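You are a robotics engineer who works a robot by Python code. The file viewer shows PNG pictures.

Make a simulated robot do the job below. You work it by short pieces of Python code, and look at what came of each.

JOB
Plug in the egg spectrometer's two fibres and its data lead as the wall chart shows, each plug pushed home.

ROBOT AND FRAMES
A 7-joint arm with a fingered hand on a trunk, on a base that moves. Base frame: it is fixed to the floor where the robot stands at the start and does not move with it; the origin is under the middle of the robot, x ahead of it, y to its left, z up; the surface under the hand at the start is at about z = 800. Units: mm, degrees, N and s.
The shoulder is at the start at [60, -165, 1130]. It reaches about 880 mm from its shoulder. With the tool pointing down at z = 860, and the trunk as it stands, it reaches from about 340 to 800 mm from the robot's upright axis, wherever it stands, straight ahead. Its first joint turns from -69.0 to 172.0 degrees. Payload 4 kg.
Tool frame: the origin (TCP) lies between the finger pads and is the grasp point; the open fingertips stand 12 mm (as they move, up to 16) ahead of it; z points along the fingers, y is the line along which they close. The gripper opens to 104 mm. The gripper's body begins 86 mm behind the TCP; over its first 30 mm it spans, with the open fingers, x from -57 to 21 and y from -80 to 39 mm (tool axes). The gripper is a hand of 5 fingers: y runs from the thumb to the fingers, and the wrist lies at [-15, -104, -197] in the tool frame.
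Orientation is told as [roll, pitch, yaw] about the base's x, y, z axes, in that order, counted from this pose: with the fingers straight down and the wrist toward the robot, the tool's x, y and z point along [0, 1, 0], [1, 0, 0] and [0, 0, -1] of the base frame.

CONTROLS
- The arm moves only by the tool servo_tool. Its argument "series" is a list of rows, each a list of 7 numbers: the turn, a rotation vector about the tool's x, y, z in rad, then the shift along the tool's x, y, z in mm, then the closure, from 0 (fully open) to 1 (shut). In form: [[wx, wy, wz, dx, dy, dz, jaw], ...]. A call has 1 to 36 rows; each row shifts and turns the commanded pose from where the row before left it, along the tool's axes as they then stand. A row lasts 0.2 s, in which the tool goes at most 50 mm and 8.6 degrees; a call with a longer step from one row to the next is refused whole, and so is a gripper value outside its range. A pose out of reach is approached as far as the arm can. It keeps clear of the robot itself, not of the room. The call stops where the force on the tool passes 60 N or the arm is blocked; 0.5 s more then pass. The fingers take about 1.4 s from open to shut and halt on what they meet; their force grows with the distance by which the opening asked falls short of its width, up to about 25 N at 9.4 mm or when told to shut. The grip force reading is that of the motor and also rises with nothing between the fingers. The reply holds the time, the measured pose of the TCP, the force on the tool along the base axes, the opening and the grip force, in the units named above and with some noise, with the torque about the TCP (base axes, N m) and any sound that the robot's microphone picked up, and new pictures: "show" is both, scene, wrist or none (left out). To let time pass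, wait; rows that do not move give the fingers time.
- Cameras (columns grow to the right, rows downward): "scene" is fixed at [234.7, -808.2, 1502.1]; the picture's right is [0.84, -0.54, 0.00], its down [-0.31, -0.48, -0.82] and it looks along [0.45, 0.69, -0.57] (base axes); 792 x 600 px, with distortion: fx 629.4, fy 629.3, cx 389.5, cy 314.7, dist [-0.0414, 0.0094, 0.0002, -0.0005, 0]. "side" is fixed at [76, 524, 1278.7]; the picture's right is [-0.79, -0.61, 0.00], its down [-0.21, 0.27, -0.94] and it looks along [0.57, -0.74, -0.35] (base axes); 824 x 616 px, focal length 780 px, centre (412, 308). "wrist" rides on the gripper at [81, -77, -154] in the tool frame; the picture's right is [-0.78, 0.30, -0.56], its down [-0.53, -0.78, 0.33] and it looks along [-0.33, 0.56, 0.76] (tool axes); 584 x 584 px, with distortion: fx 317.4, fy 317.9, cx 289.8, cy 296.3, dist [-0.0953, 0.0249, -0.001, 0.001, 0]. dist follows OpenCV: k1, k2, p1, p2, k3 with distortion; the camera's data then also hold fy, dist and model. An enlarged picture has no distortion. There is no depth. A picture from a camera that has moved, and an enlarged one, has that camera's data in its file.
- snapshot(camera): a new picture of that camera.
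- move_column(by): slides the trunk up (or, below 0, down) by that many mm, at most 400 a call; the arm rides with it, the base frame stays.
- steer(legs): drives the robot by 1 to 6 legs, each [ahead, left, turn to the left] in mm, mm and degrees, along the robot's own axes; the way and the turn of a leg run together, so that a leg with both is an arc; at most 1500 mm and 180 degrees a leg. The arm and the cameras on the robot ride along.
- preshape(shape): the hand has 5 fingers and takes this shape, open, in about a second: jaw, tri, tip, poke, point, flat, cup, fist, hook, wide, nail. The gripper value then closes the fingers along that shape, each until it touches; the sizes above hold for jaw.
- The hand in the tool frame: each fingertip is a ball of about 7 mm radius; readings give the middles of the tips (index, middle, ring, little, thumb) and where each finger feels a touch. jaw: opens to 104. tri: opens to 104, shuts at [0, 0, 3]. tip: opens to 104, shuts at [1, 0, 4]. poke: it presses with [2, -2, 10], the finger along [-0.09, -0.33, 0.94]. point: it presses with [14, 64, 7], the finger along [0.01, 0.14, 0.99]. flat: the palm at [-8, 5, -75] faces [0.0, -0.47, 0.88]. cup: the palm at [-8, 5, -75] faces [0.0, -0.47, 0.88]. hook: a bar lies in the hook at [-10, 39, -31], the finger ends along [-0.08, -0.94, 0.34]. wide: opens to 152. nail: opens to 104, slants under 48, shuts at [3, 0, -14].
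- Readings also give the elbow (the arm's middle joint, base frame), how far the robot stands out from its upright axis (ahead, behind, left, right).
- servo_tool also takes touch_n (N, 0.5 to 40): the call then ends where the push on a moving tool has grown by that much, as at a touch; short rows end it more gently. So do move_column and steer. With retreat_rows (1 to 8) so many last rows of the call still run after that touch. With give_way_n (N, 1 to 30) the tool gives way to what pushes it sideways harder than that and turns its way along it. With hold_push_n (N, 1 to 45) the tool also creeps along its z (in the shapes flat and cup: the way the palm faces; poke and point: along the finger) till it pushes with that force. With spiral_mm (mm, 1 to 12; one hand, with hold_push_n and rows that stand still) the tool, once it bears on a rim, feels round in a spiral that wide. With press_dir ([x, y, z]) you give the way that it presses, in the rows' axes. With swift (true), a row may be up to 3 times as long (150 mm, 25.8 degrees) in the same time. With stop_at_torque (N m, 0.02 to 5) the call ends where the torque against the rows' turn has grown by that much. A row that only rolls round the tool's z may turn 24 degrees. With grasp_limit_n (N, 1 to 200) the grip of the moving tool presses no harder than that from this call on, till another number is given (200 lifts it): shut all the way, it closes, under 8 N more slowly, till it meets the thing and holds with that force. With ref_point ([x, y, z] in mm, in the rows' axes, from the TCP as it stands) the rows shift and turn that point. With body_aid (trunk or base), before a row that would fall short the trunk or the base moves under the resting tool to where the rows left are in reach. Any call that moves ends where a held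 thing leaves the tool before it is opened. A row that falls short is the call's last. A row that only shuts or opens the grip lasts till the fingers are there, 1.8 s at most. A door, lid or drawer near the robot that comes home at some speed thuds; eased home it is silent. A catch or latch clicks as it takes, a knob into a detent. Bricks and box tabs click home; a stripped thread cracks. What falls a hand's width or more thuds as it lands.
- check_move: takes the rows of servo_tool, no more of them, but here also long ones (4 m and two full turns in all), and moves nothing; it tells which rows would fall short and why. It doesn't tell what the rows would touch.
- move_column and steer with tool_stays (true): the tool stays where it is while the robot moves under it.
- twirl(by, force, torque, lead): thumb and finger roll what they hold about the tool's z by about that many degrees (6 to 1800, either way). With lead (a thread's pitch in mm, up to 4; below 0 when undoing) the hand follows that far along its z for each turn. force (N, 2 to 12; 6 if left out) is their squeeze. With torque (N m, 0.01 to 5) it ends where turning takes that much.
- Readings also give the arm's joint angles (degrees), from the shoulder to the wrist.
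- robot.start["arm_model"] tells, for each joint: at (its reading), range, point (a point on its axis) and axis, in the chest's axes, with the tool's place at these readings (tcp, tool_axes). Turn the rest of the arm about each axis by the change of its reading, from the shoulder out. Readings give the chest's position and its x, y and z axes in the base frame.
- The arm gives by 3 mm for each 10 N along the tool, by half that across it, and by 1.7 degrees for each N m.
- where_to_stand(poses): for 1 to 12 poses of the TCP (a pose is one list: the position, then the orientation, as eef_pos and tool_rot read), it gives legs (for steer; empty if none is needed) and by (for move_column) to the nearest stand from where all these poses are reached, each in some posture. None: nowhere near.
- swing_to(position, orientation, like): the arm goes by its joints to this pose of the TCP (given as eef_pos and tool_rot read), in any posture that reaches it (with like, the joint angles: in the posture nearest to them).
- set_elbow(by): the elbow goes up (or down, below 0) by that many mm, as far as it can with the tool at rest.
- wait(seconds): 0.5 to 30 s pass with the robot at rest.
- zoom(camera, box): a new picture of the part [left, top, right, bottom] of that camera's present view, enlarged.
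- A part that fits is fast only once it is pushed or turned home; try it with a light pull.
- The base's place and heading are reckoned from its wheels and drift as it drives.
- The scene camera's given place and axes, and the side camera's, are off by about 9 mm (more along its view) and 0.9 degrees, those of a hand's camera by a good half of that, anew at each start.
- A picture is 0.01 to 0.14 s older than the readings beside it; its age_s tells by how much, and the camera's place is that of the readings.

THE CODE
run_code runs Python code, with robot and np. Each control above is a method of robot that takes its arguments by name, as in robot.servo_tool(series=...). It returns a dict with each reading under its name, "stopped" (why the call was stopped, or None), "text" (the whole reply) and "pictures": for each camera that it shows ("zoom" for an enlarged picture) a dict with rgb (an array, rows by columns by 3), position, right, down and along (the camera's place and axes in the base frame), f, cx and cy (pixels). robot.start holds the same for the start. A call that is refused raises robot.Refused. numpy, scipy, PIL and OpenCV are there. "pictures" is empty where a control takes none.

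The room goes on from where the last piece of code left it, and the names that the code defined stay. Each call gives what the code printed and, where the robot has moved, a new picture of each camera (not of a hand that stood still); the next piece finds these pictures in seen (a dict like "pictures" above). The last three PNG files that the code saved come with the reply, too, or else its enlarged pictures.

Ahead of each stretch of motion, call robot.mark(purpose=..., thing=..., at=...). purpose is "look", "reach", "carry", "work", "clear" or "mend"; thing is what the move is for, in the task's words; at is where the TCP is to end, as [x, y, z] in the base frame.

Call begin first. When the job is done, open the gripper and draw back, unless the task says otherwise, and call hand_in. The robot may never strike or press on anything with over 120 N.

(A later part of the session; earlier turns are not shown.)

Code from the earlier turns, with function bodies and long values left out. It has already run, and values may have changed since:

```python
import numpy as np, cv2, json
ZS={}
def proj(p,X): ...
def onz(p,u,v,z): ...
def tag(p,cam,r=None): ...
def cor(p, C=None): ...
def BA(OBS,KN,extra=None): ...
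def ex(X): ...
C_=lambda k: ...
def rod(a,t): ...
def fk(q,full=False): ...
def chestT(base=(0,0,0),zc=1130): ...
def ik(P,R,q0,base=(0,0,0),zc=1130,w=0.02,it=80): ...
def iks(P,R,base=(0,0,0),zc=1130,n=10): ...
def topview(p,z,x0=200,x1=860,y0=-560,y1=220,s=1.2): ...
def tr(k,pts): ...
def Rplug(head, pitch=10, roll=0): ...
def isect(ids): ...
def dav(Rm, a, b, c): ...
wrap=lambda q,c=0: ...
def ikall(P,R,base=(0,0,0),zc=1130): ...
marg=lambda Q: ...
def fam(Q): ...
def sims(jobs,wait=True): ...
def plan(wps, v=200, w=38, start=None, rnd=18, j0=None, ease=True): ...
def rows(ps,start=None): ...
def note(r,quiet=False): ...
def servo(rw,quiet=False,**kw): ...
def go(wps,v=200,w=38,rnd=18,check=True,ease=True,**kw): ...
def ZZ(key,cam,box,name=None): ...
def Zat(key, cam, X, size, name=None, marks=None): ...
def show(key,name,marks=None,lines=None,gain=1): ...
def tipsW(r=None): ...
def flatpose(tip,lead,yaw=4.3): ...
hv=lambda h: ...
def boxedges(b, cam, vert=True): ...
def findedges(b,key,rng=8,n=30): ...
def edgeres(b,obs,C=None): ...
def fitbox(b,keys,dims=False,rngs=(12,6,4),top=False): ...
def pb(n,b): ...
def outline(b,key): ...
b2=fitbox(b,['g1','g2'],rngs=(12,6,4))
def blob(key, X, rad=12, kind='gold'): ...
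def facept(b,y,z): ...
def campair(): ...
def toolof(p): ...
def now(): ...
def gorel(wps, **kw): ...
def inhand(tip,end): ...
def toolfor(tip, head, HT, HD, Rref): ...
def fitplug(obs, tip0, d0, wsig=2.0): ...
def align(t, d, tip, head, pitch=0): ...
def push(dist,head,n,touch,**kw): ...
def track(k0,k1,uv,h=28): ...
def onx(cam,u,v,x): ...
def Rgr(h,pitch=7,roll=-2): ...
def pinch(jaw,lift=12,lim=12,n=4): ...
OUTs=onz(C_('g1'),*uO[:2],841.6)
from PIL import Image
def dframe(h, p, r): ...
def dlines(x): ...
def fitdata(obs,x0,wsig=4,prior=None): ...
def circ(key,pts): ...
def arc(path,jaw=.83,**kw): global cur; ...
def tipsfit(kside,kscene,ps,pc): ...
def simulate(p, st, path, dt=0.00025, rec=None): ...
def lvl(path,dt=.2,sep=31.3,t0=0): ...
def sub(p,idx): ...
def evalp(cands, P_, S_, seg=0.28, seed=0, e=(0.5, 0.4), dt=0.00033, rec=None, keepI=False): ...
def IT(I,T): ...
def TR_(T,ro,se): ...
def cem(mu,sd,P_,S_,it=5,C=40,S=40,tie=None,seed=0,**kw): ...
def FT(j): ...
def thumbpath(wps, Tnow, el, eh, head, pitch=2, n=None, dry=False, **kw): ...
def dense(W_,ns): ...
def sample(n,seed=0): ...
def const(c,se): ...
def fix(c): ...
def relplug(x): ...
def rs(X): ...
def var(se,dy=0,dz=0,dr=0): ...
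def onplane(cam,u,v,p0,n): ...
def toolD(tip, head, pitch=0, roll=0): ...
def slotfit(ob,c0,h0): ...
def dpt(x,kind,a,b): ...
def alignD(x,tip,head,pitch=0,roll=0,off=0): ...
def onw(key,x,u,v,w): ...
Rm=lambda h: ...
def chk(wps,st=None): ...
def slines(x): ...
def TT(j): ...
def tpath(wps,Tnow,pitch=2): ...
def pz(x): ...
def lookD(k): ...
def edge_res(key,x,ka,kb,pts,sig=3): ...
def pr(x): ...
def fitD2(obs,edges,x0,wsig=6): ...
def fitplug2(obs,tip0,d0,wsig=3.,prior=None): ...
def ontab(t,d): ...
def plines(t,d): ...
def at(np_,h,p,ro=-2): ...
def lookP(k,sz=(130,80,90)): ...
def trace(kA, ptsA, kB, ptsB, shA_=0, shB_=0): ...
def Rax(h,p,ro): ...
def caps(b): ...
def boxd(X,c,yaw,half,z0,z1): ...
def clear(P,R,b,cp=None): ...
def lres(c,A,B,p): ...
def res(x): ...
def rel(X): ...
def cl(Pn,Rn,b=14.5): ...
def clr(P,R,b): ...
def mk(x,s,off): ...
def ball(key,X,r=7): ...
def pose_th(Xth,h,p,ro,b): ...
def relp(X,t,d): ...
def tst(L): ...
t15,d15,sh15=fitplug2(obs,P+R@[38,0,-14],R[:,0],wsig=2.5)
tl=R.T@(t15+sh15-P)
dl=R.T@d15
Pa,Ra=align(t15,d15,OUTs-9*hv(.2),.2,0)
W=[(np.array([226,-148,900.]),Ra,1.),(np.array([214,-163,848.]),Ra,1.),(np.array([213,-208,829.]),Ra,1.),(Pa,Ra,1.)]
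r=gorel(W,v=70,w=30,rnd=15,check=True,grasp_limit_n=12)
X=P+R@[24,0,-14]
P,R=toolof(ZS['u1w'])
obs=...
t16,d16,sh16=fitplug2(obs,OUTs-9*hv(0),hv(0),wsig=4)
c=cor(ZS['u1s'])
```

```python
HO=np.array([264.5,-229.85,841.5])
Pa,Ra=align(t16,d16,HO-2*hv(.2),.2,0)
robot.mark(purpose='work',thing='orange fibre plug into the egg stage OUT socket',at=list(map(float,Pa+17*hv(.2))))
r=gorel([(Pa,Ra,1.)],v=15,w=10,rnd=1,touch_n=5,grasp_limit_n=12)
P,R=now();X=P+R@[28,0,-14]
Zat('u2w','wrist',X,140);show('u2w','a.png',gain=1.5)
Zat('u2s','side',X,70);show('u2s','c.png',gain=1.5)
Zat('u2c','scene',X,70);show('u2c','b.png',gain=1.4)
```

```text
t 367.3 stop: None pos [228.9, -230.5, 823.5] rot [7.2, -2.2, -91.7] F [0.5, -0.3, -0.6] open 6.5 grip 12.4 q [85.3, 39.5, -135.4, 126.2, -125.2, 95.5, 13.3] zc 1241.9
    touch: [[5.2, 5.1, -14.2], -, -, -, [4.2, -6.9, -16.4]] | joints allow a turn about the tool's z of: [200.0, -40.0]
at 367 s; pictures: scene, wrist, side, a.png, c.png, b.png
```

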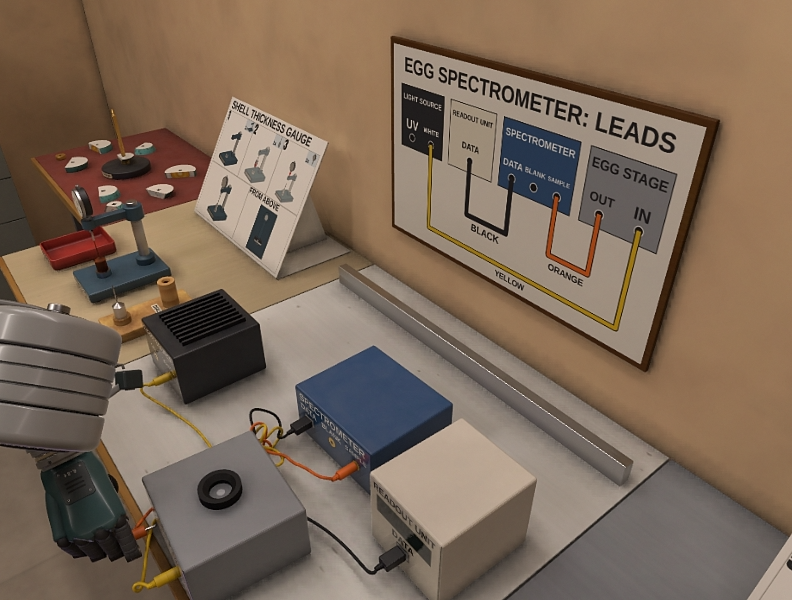

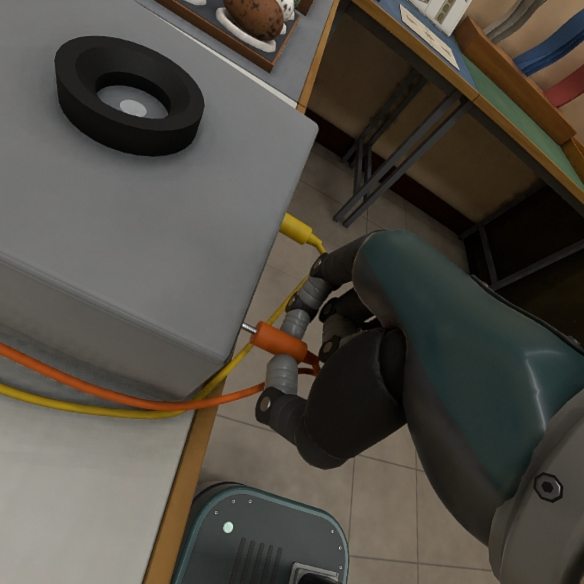

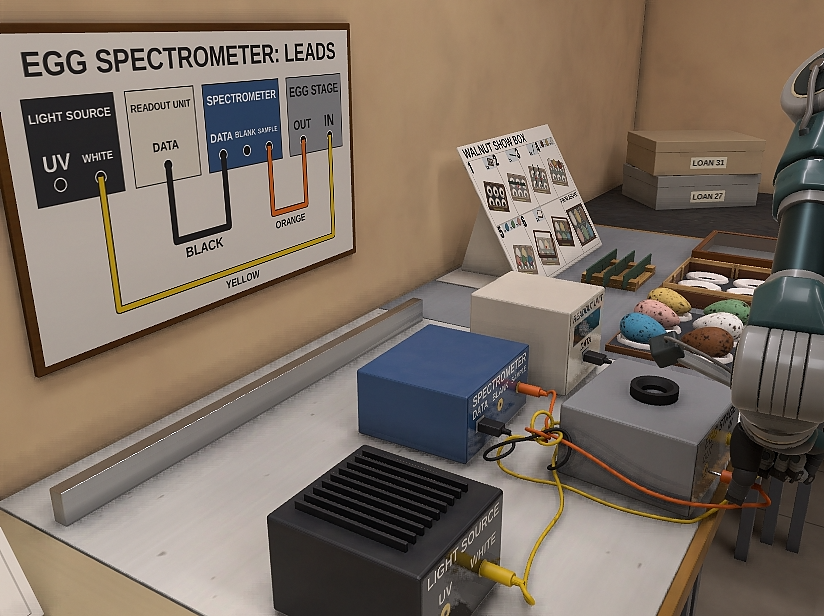

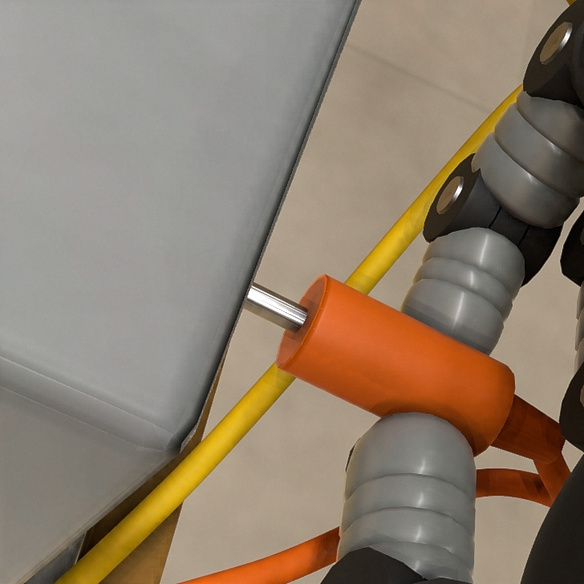

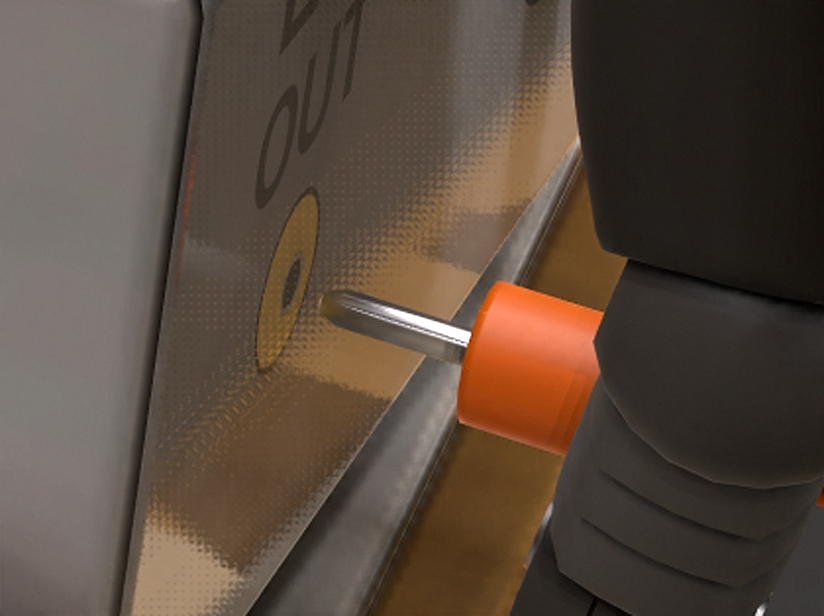

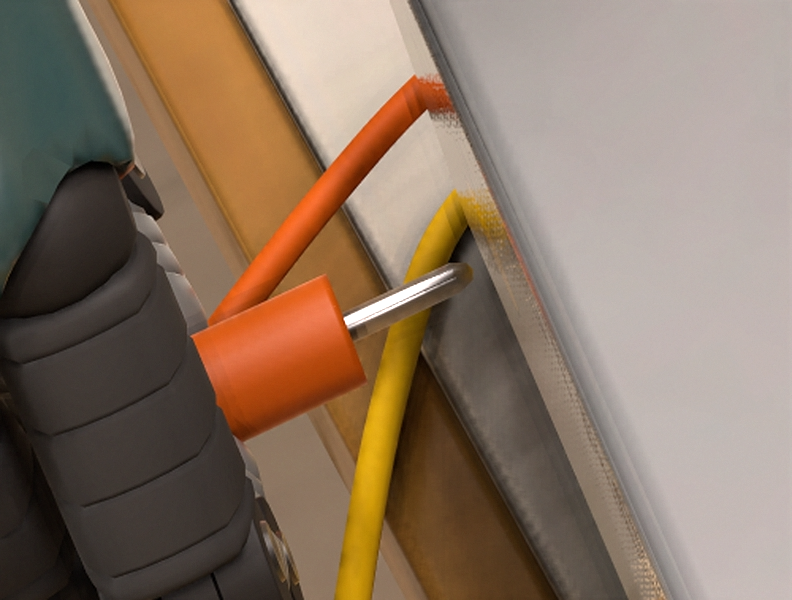

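```python
obs=[('u2w',14,303,322),('u2w',None,250,297),('u2w',None,485,408),('u2s',2,341,307),('u2s',14,481,352),('u2s',None,580,384),('u2c',2,456,277),('u2c',14,346,329),('u2c',None,220,387)]
t17,d17,sh17=fitplug2(obs,HO-2*hv(0),hv(0),wsig=4)
P,R=now();e=HO-t17;e-=hv(.2)*(e@hv(.2));print('lateral error',e)
e=np.array([0,np.clip(e[1],-1,1),1.0])
rw=[[0,0,0,*map(float,R.T@(e+1.0*hv(.2))),1.]]+[[0,0,0,*map(float,R.T@(1.8*hv(.2))),1.]]*7
r=servo(rw,touch_n=8,grasp_limit_n=13);print('moved',now()[0]-P)
P,R=now();X=P+R@[24,0,-14]
Zat('u3s','side',X,70);show('u3s','c.png',gain=1.5)
Zat('u3c','scene',X,70);show('u3c','b.png',gain=1.4)
```

```text
tip [ 261.92 -230.22  840.29] head 0.6 pitch -0.3 +- [0.09 0.17 0.17] [0.42 0.52] wrist shift [ 3.34  1.12 -1.44] res [ 0.1 -0.1  0.4 -0.6  0.3  0.8 -0.6 -0.1  0.6 -1.   0.1  0.6 -0.7  0.5  0.8  0.3 -0.4]
lateral error [-0.    0.36  1.21]
t 369.3 stop: None pos [240.4, -231.6, 825.8] rot [7.2, -2.2, -91.7] F [-6.5, 1.1, -0.5] open 7.2 grip 12.4 q [83.0, 41.0, -131.4, 124.0, -126.0, 97.1, 9.5] zc 1243.3
    touch: [[3.8, 5.6, -14.8], -, -, -, [4.2, -6.5, -15.7]] | joints allow a turn about the tool's z of: [200.0, -40.0]
moved [12.56 -0.55  0.62]
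at 369 s; pictures: scene, wrist, side, c.png, b.png
```

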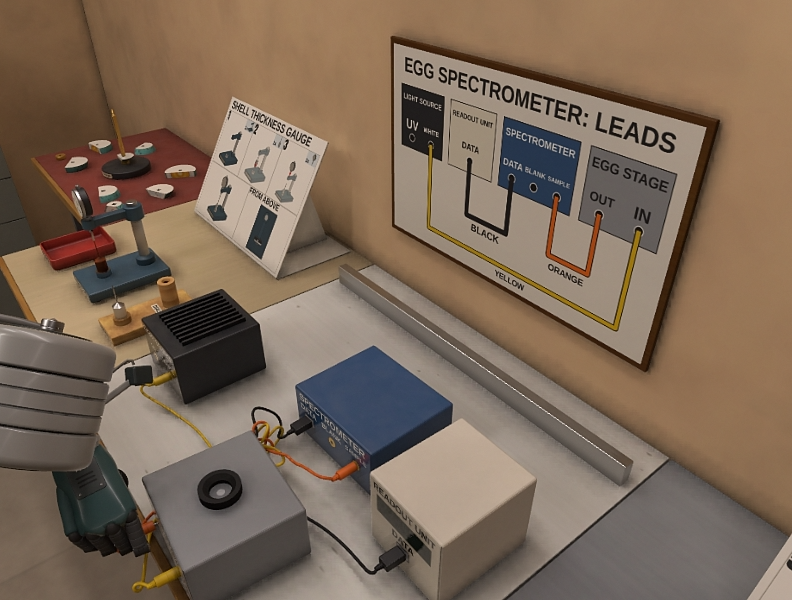

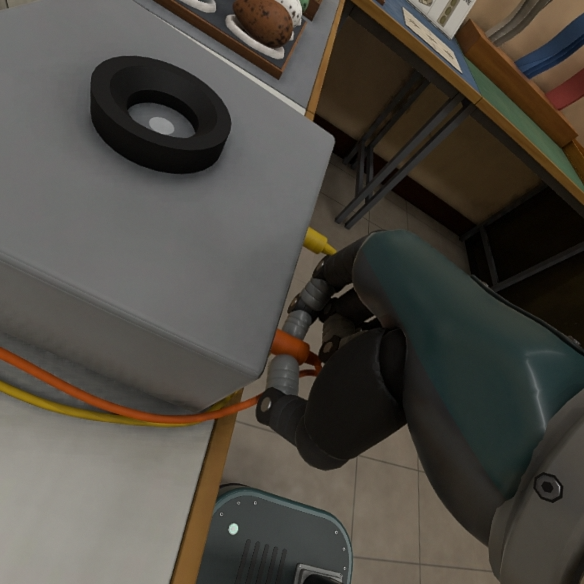

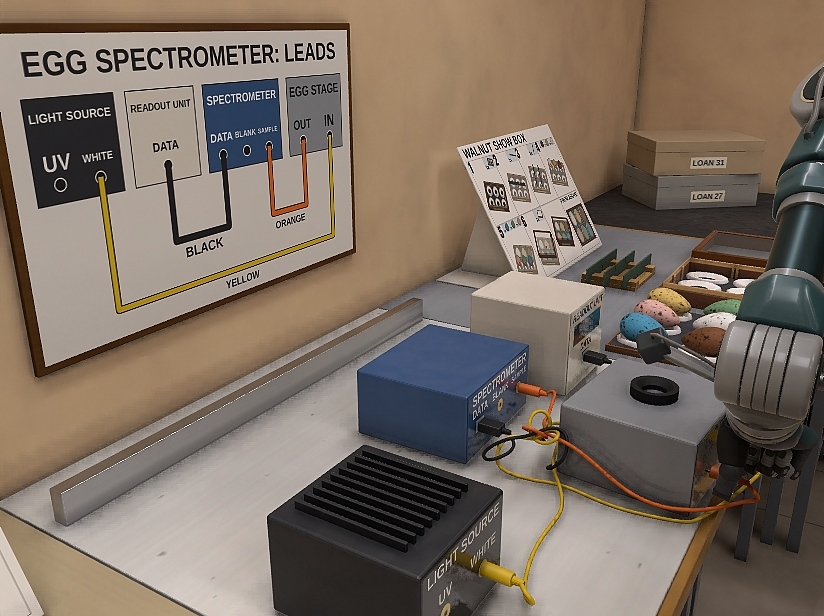

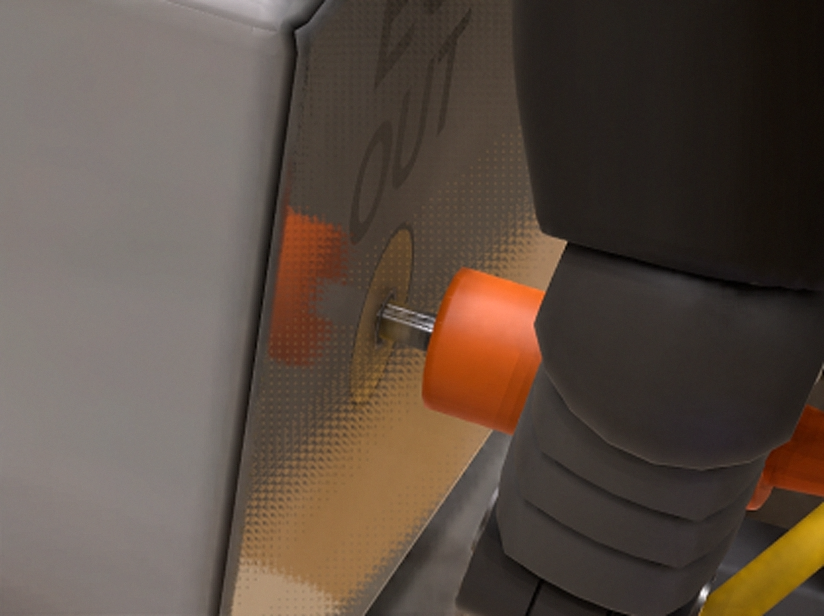

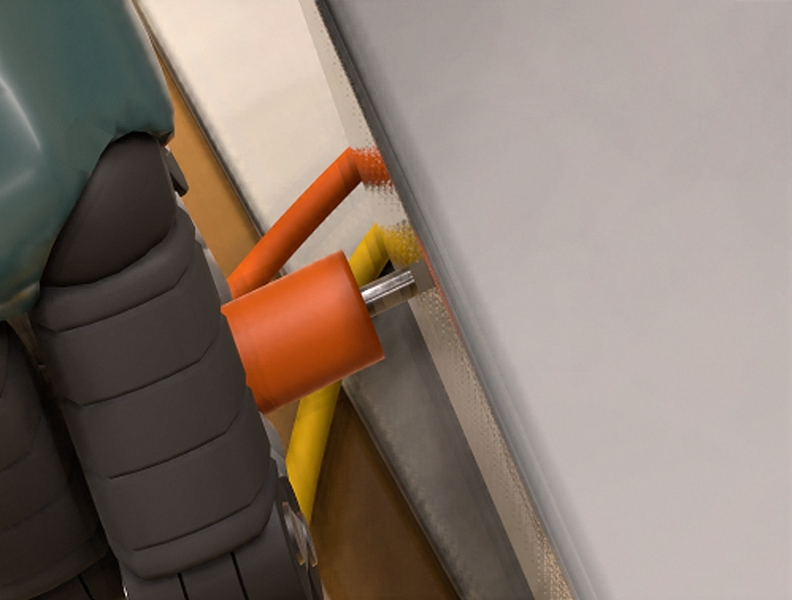

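```python
r=push(12,.2,8,8.5,grasp_limit_n=16,jaw=1.)
P,R=now()
ZZ_=Zat('u4s','side',HO-10*hv(0),70);show('u4s','c.png',gain=1.5)
Zat('u4c','scene',HO-10*hv(0),70);show('u4c','b.png',gain=1.4)
```

```text
t 371.8 stop: stopped in row 8: the force on the tool changed by as much as was asked; the commanded pose now lies on the row's line, as far along as the tool got pos [248.8, -231.7, 824.5] rot [7.2, -2.2, -91.6] F [-5.0, 1.0, -0.8] open 6.6 grip 16.3 q [83.2, 40.9, -130.9, 123.0, -125.7, 96.7, 8.3] zc 1243.3
    touch: [[4.0, 5.1, -14.5], -, -, -, [2.3, -6.9, -16.2]] | joints allow a turn about the tool's z of: [200.0, -50.0] | heard: snap | stopped in row 8: the force on the tool changed by as much as was asked; the commanded pose now lies on the row's line, as far along as the tool got
   moved 8.34482089383707 [3.7, 8.5, -13.6] [3.0, -12.0, -16.2]
at 372 s; pictures: scene, wrist, side, c.png, b.png
```

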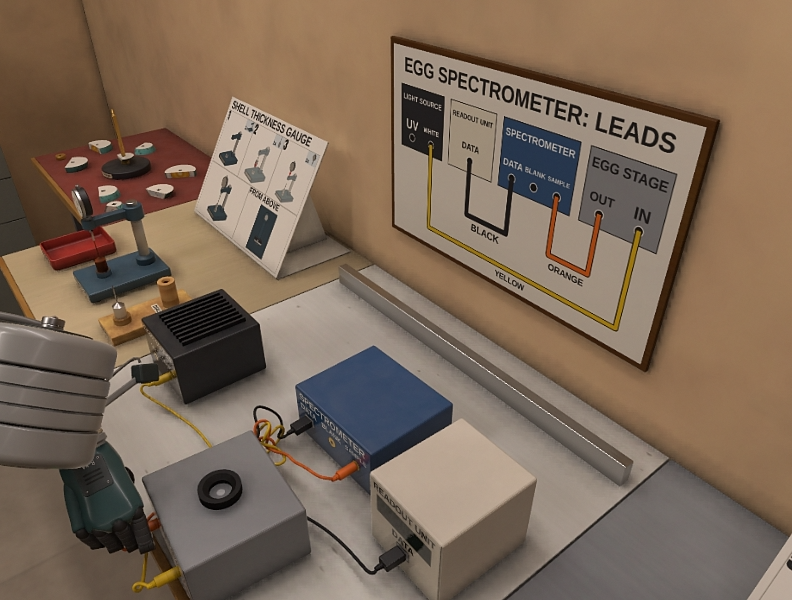

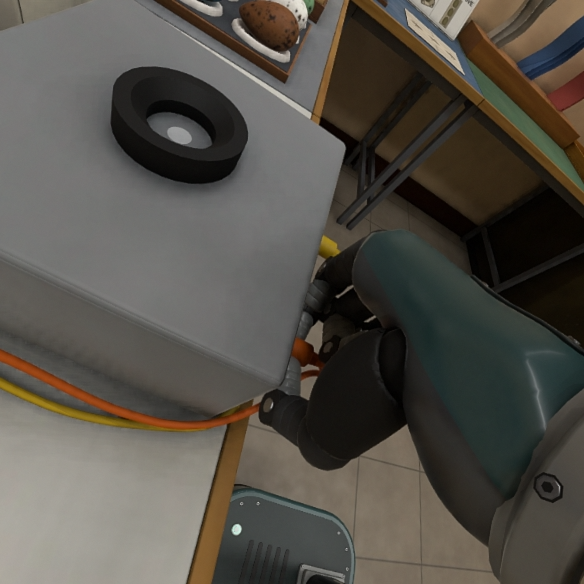

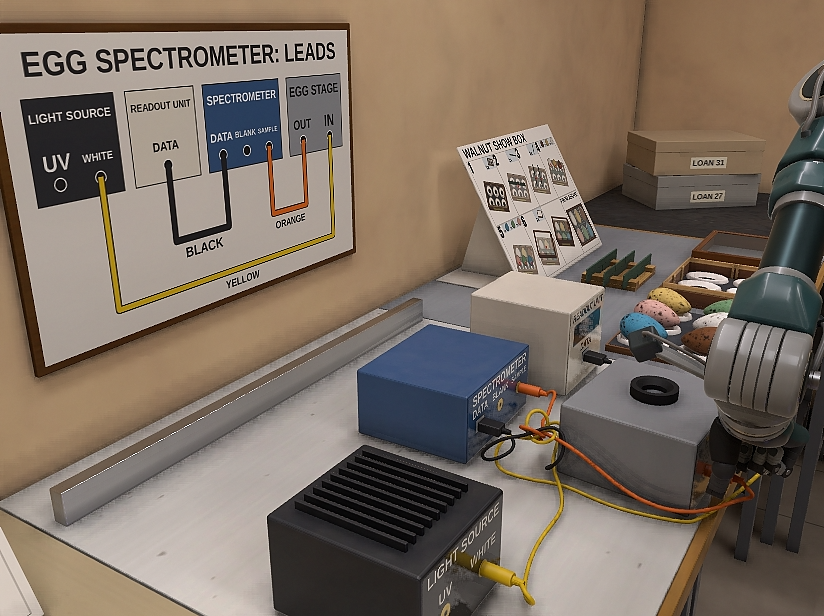

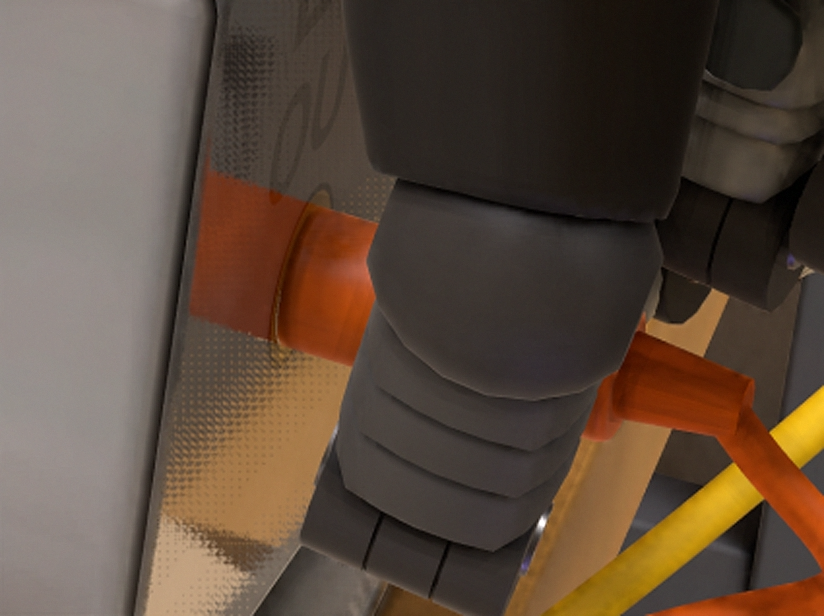

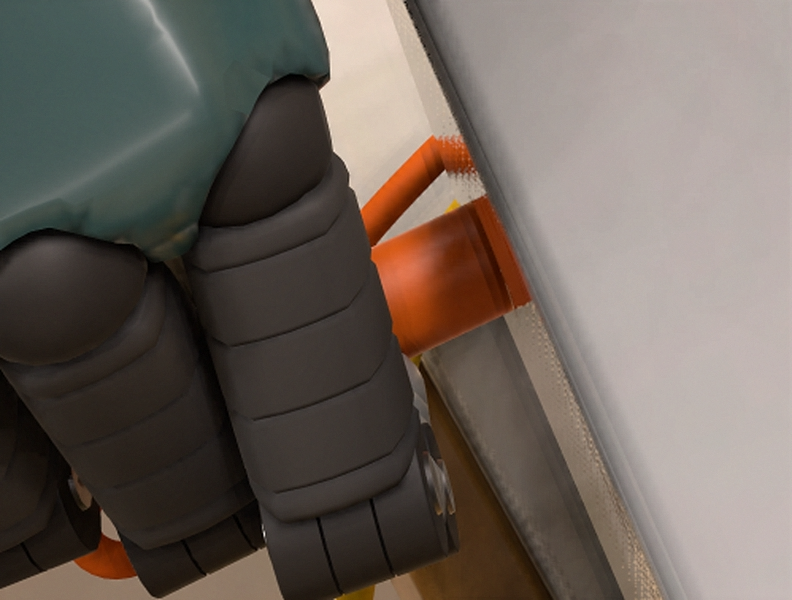

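```python
r=push(-7,.2,5,10,jaw=1.)
Zat('u5s','side',HO-10*hv(0),70);show('u5s','c.png',gain=1.5)
Zat('u5c','scene',HO-10*hv(0),70);show('u5c','b.png',gain=1.4)
```

```text
t 373.3 stop: None pos [246.2, -229.9, 825.3] rot [7.5, -2.1, -91.6] F [5.2, -0.7, -0.6] open 6.6 grip 15.9 q [83.0, 41.0, -130.9, 123.9, -126.2, 97.2, 9.3] zc 1244.4
    touch: [[4.4, 5.0, -15.1], -, -, -, [4.2, -7.6, -15.1]] | joints allow a turn about the tool's z of: [200.0, -40.0]
   moved -2.3394291761565893 [3.7, 8.5, -13.6] [3.8, -12.6, -16.2]
at 373 s; pictures: scene, wrist, side, c.png, b.png
```

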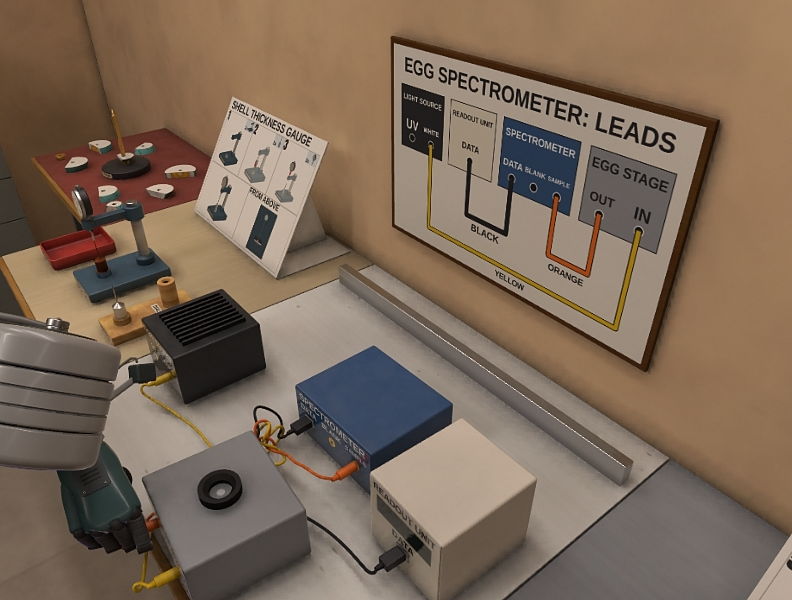

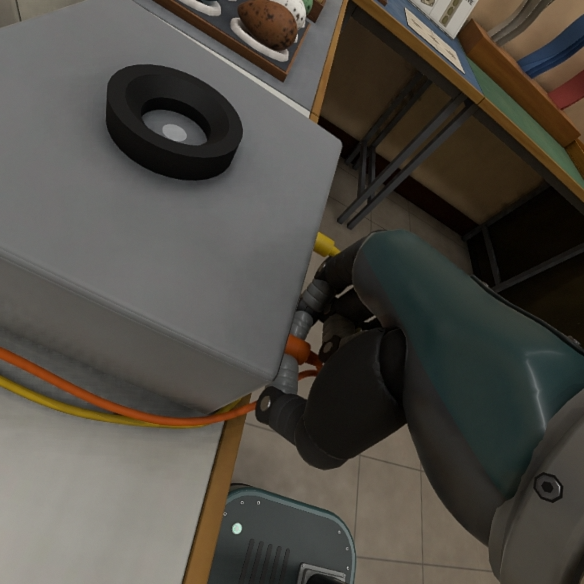

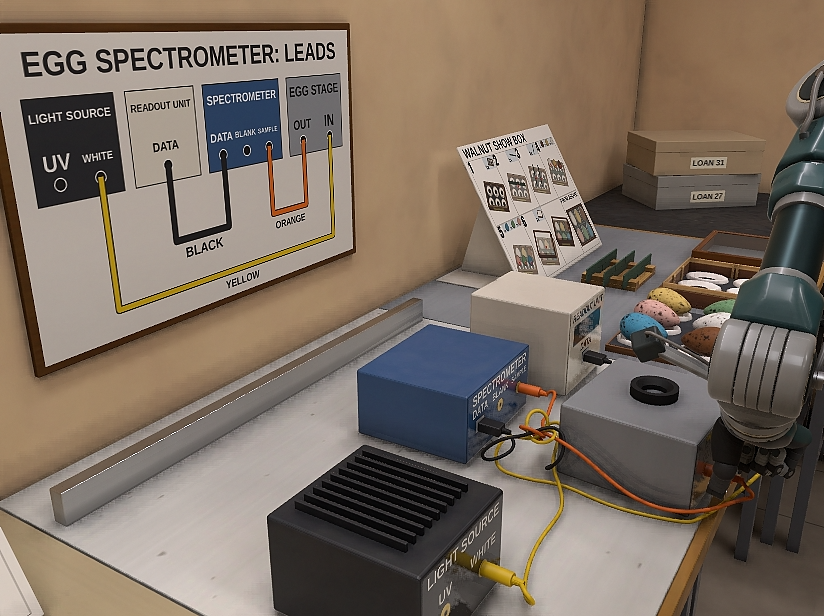

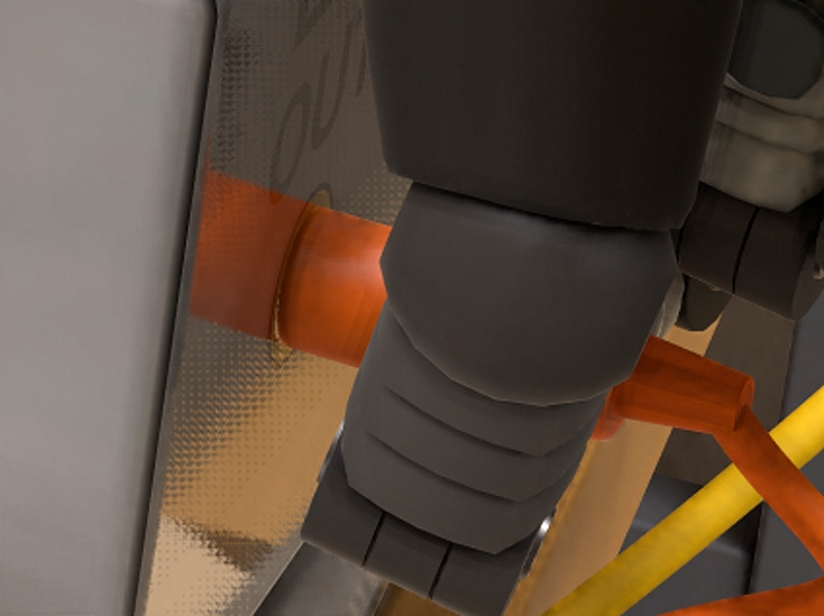

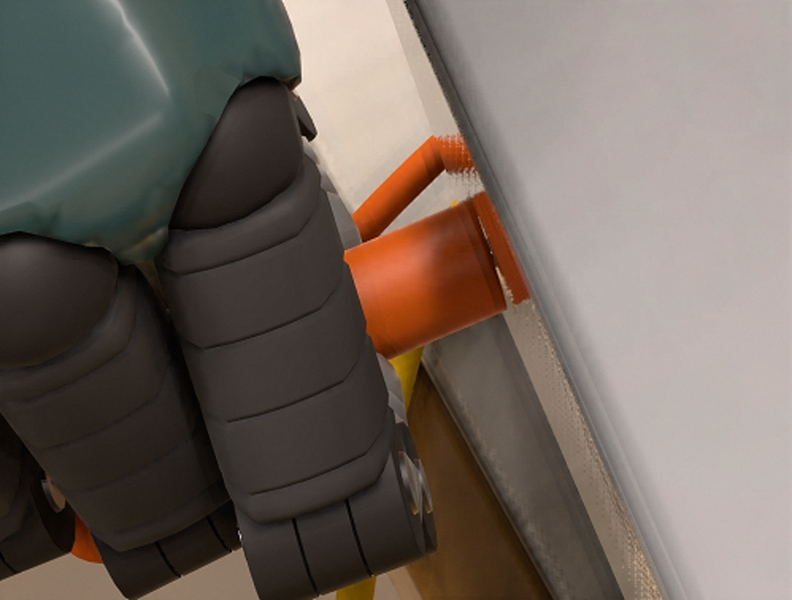

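```python
P,R=now()
robot.mark(purpose='clear',thing='orange fibre plug in the egg stage OUT socket',at=[215.,-229.,985.])
s=R.T@hv(.2)
r=servo([[0,0,0,*map(float,1.8*s),1.]]*2+[[0,0,0,0,0,0,.76]]*3,grasp_limit_n=5);print(r['fingertips'][0],r['fingertips'][4],r.get('touch'))
assert r['fingertips'][0][1]>16 and r['fingertips'][4][1]<-16
P,R=now()
r=gorel([(P+[-4,0,22],R,.76),(P+[-14,0,60],R,.7),(np.array([220,-229,985.]),Rgr(0,3,0),0.)],v=110,w=30,rnd=10,check=True)
Zat('v1s','side',HO-10*hv(0)+[0,-35,0],110);show('v1s','c.png',gain=1.5)
Zat('v1c','scene',HO-10*hv(0)+[0,-35,0],120);show('v1c','b.png',gain=1.4)
```

```text
t 375.6 stop: None pos [246.5, -229.6, 824.9] rot [7.3, -2.1, -91.5] F [-0.4, -0.8, -0.1] open 26.1 grip 0.1 q [83.0, 40.9, -130.8, 123.4, -125.9, 97.0, 8.9] zc 1243.8
    mean force: [0.31, -0.23, 0.15] | joints allow a turn about the tool's z of: [200.0, -40.0]
[1.4, 19.9, -14.0] [2.2, -21.1, -14.5] None
t 377.9 stop: None pos [217.4, -232.2, 986.0] rot [2.9, 0.0, -89.8] F [0.6, -0.5, -0.4] open 96.6 grip 0.1 q [103.3, 52.3, -121.1, 142.0, -104.6, 108.2, 0.0] zc 1250.6
    joints allow a turn about the tool's z of: [220.0, 0.0]
at 378 s; pictures: scene, wrist, side, c.png, b.png
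```

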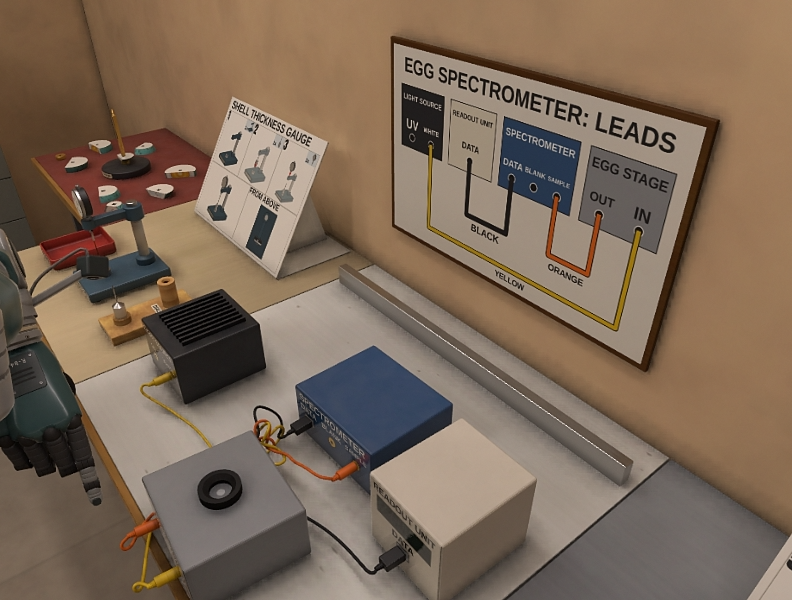

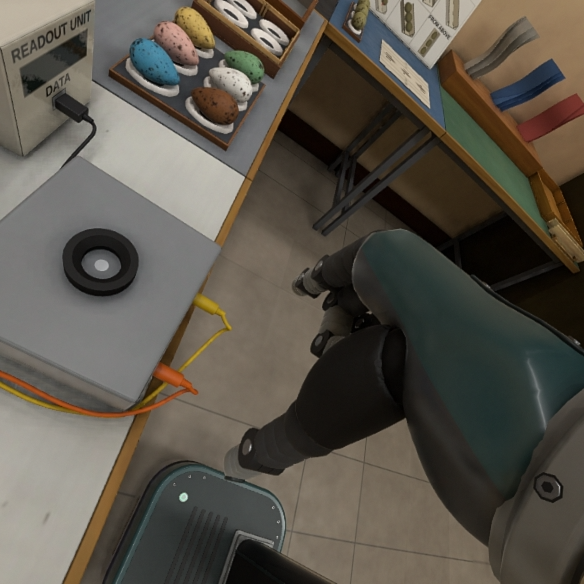

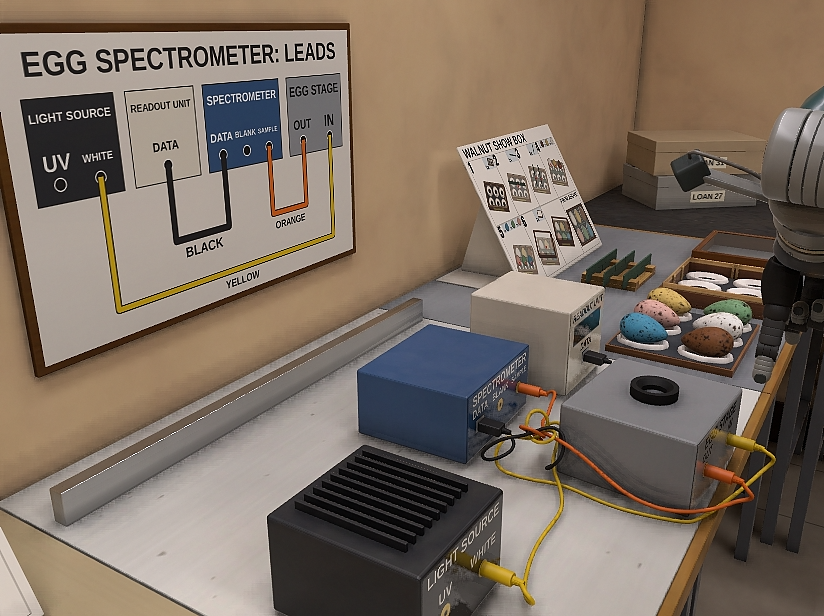

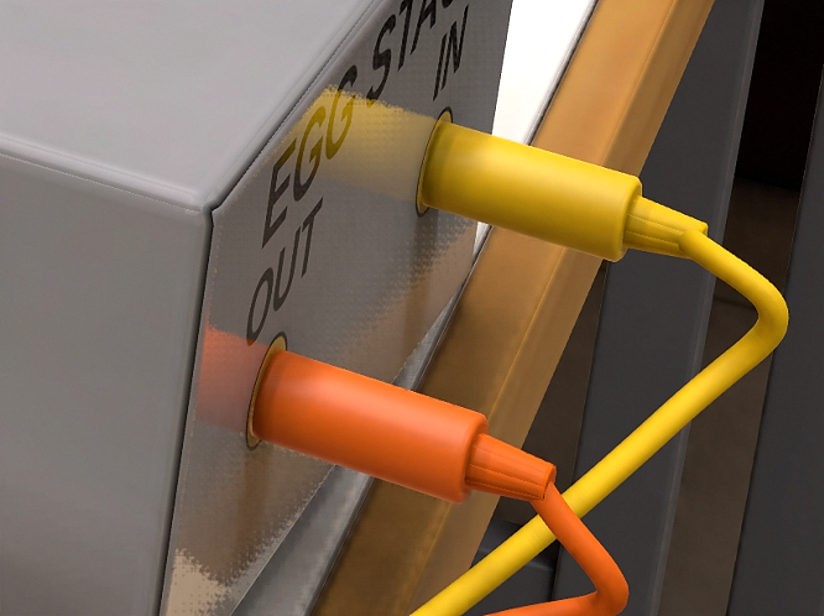

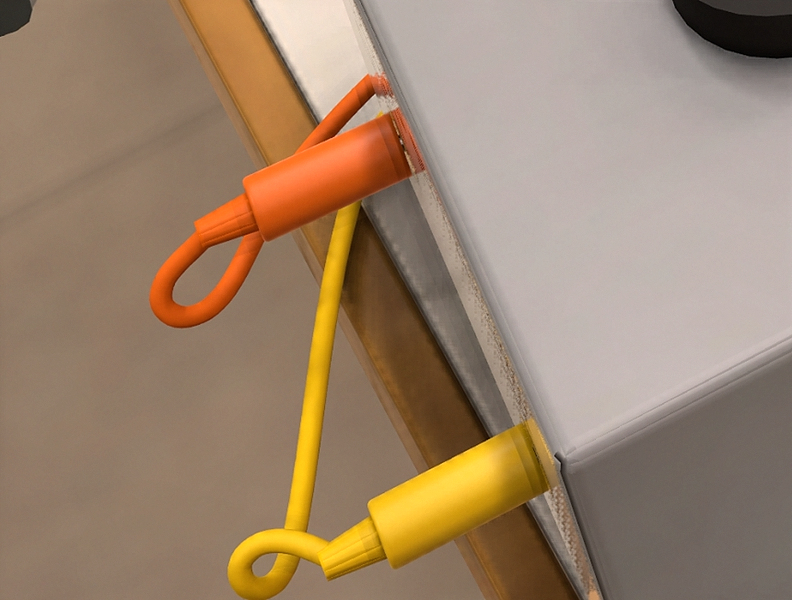

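```python
def tile(keys,name,gain=1.4):
    ims=[cv2.resize(np.clip(ZS[k]['rgb']*gain,0,255).astype('uint8'),(600,450)) for k in keys]
    while len(ims)%2: ims.append(np.zeros_like(ims[0]))
    Image.fromarray(np.vstack([np.hstack(ims[i:i+2]) for i in range(0,len(ims),2)])).save(name)
IN_=np.array([265,-308.5,841.5])
Zat('w1','scene',HO-8*hv(0),44);Zat('w2','scene',IN_-8*hv(0),44);Zat('w3','side',HO-8*hv(0),44);Zat('w4','side',IN_-8*hv(0),44)
tile(['w1','w2','w3','w4'],'a.png')
D2=np.array([507.7,-172.3,841.4]);SA=np.array([521.4,-284.4,841.4]);D1=np.array([498.2,-432.3,841.4]);WH=np.array([366,76,841.4])
for i,X in enumerate((D2,SA,D1,WH)):
    Zat('x%d'%i,'scene',X-10*hv(5),60);Zat('y%d'%i,'side',X-10*hv(5),75 if i<3 else 110)
tile(['x0','x1','x2','x3'],'b.png');tile(['y0','y1','y2','y3'],'c.png')
```

```text
at 378 s; pictures: a.png, b.png, c.png
```

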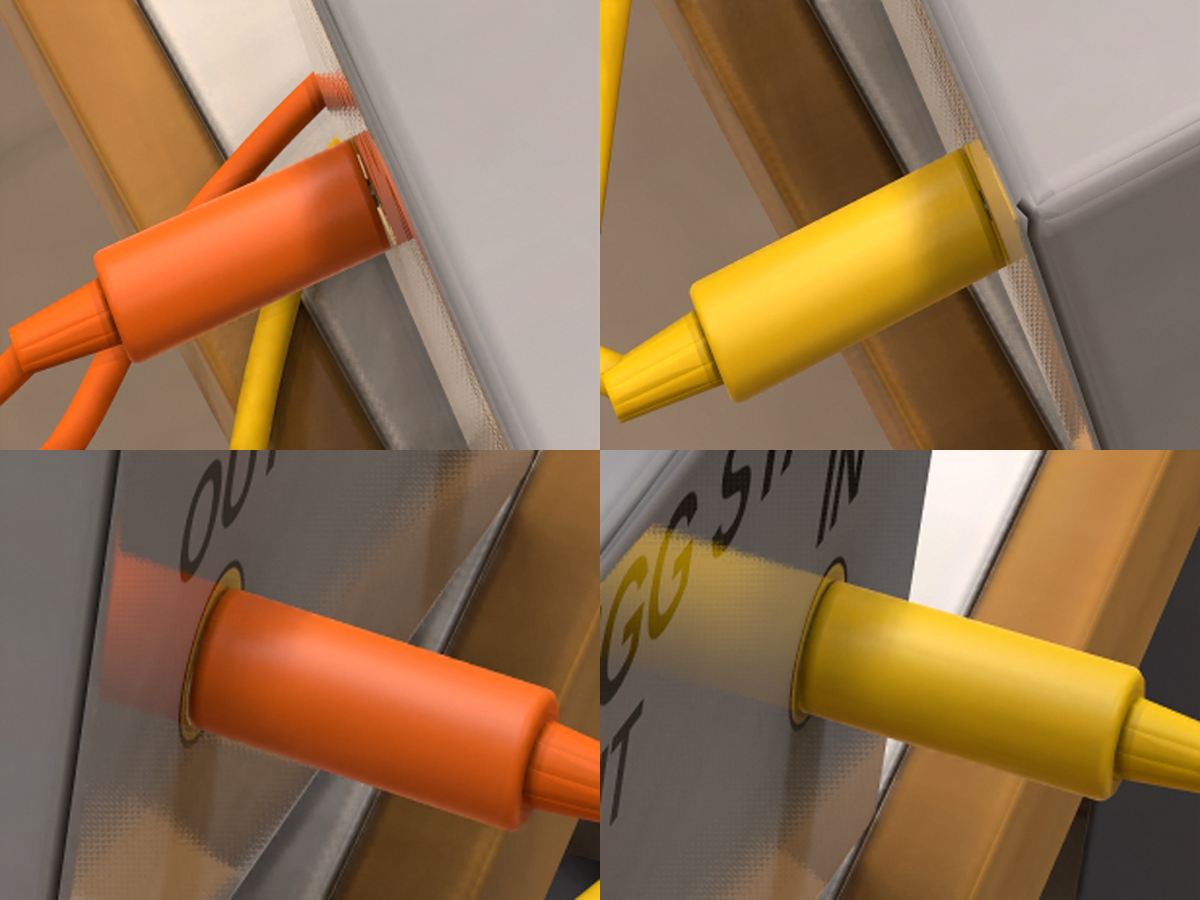

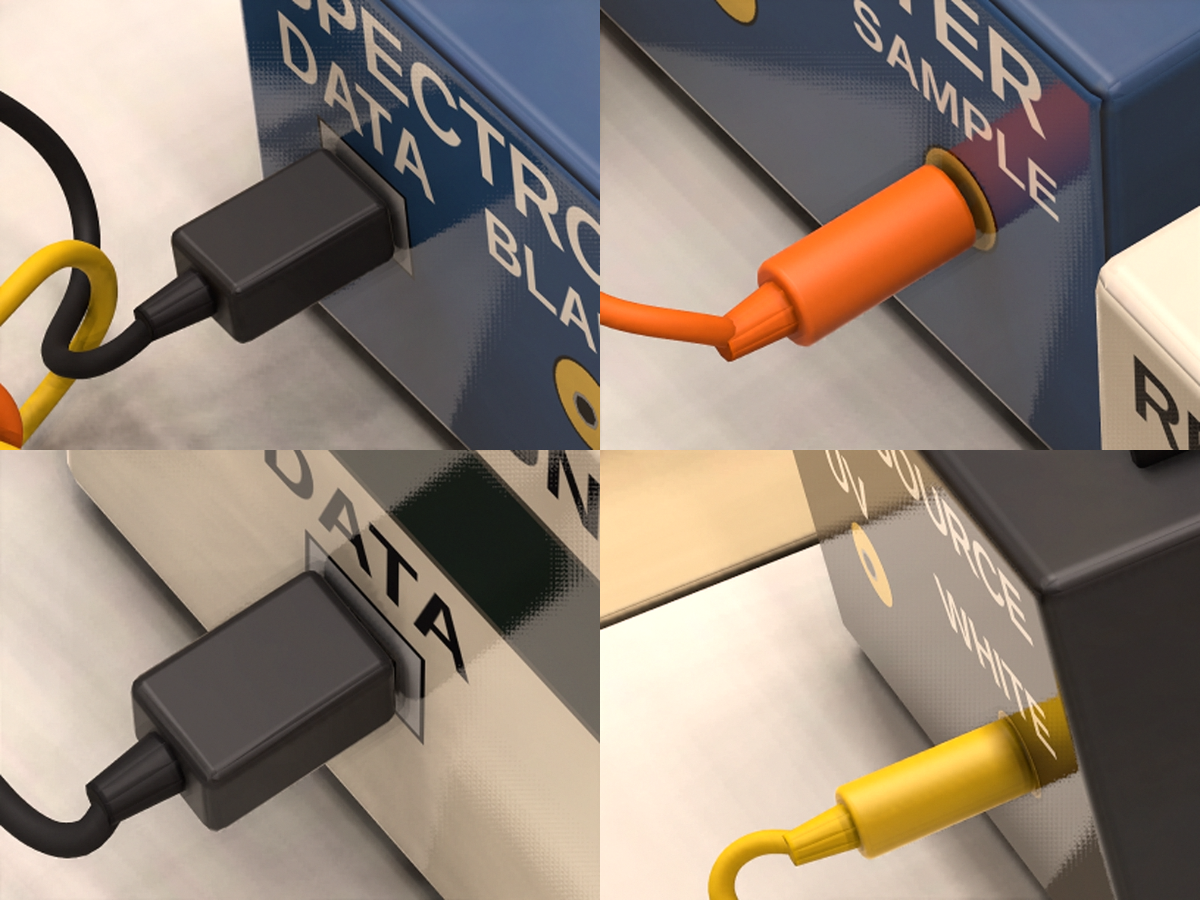

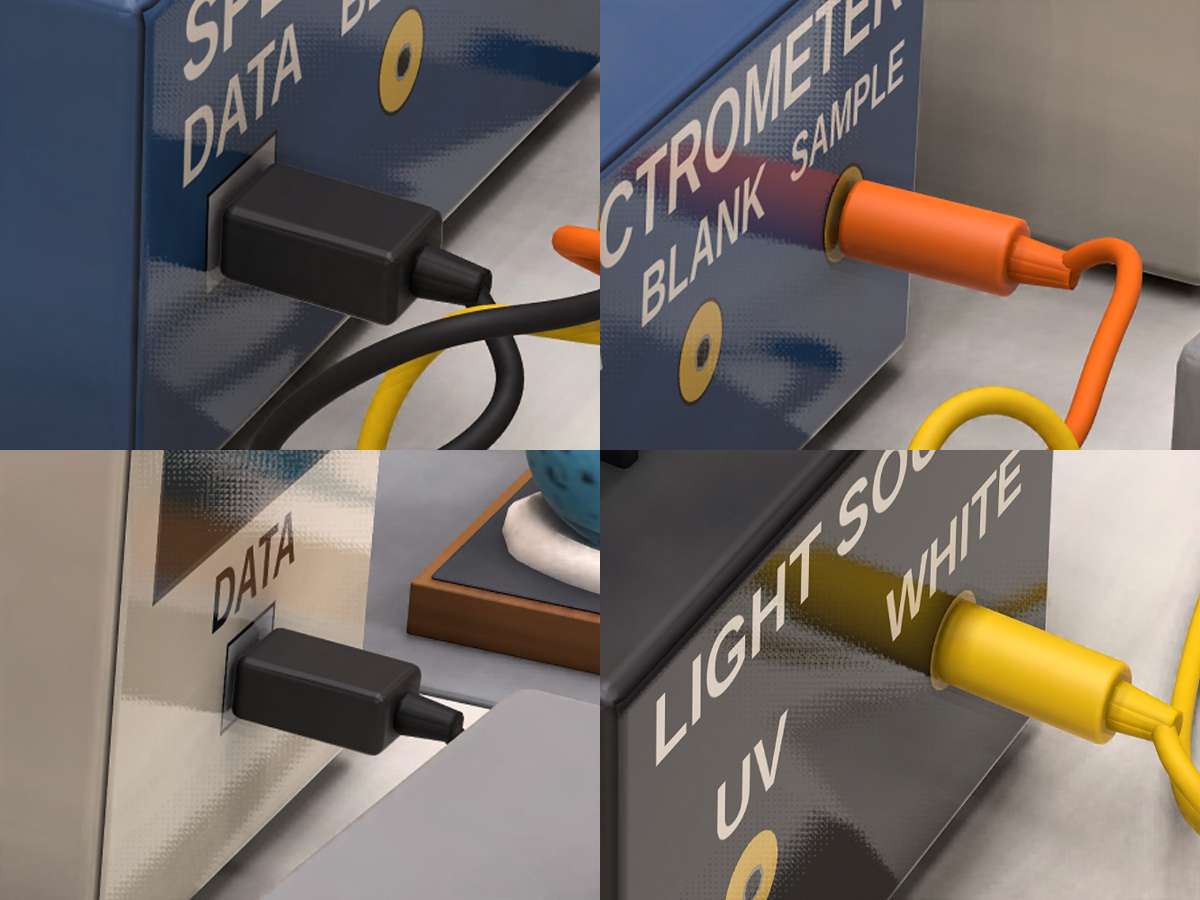

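```python
Zat('z1','side',SA-14*hv(6.8),50);Zat('z2','scene',SA-14*hv(6.8),46)
show('z1','a.png',gain=1.6);show('z2','b.png',gain=1.5)
print([k for k in ZS if ZS[k]['cam']!='wrist'][-90:])
```

```text
['us', 'uc2', 'vc', 'vs', 'vs2', 'vc2', 'vs3', 'vc3', 'vs4', 'oc1', 'os1', 'vs5', 'rd1', 'oc2', 'oc3', 'os3', 'oc4', 'os4', 'oc5', 'os5', 'oc6', 'os6', 'p1c', 'p1s', 'p2s', 'p2t', 'p4c', 'p4s', 'p5c', 'p6c', 'p6s', 'p7s', 'p7c', 'p8s', 'p8c', 'p9s', 'r1s', 'r1c', 'r2s', 's1s', 's1c', 's2s', 's2c', 'r0c', 'r0s', 'r3s', 'r3c', 'r4c', 'r4s', 'r5c', 'r5s', 'r6c', 'r6s', 'r7c', 'r7s', 'r8c', 'r8s', 's3s', 's4c', 's4s', 's5c', 's5s', 's6c', 's6s', 's7c', 's7s', 's8s', 's8o', 'u1s', 'u1c', 'u2s', 'u2c', 'u3s', 'u3c', 'u4s', 'u4c', 'u5s', 'u5c', 'v1s', 'v1c', 'x0', 'y0', 'x1', 'y1', 'x2', 'y2', 'x3', 'y3', 'z1', 'z2']
at 378 s; pictures: a.png, b.png
```

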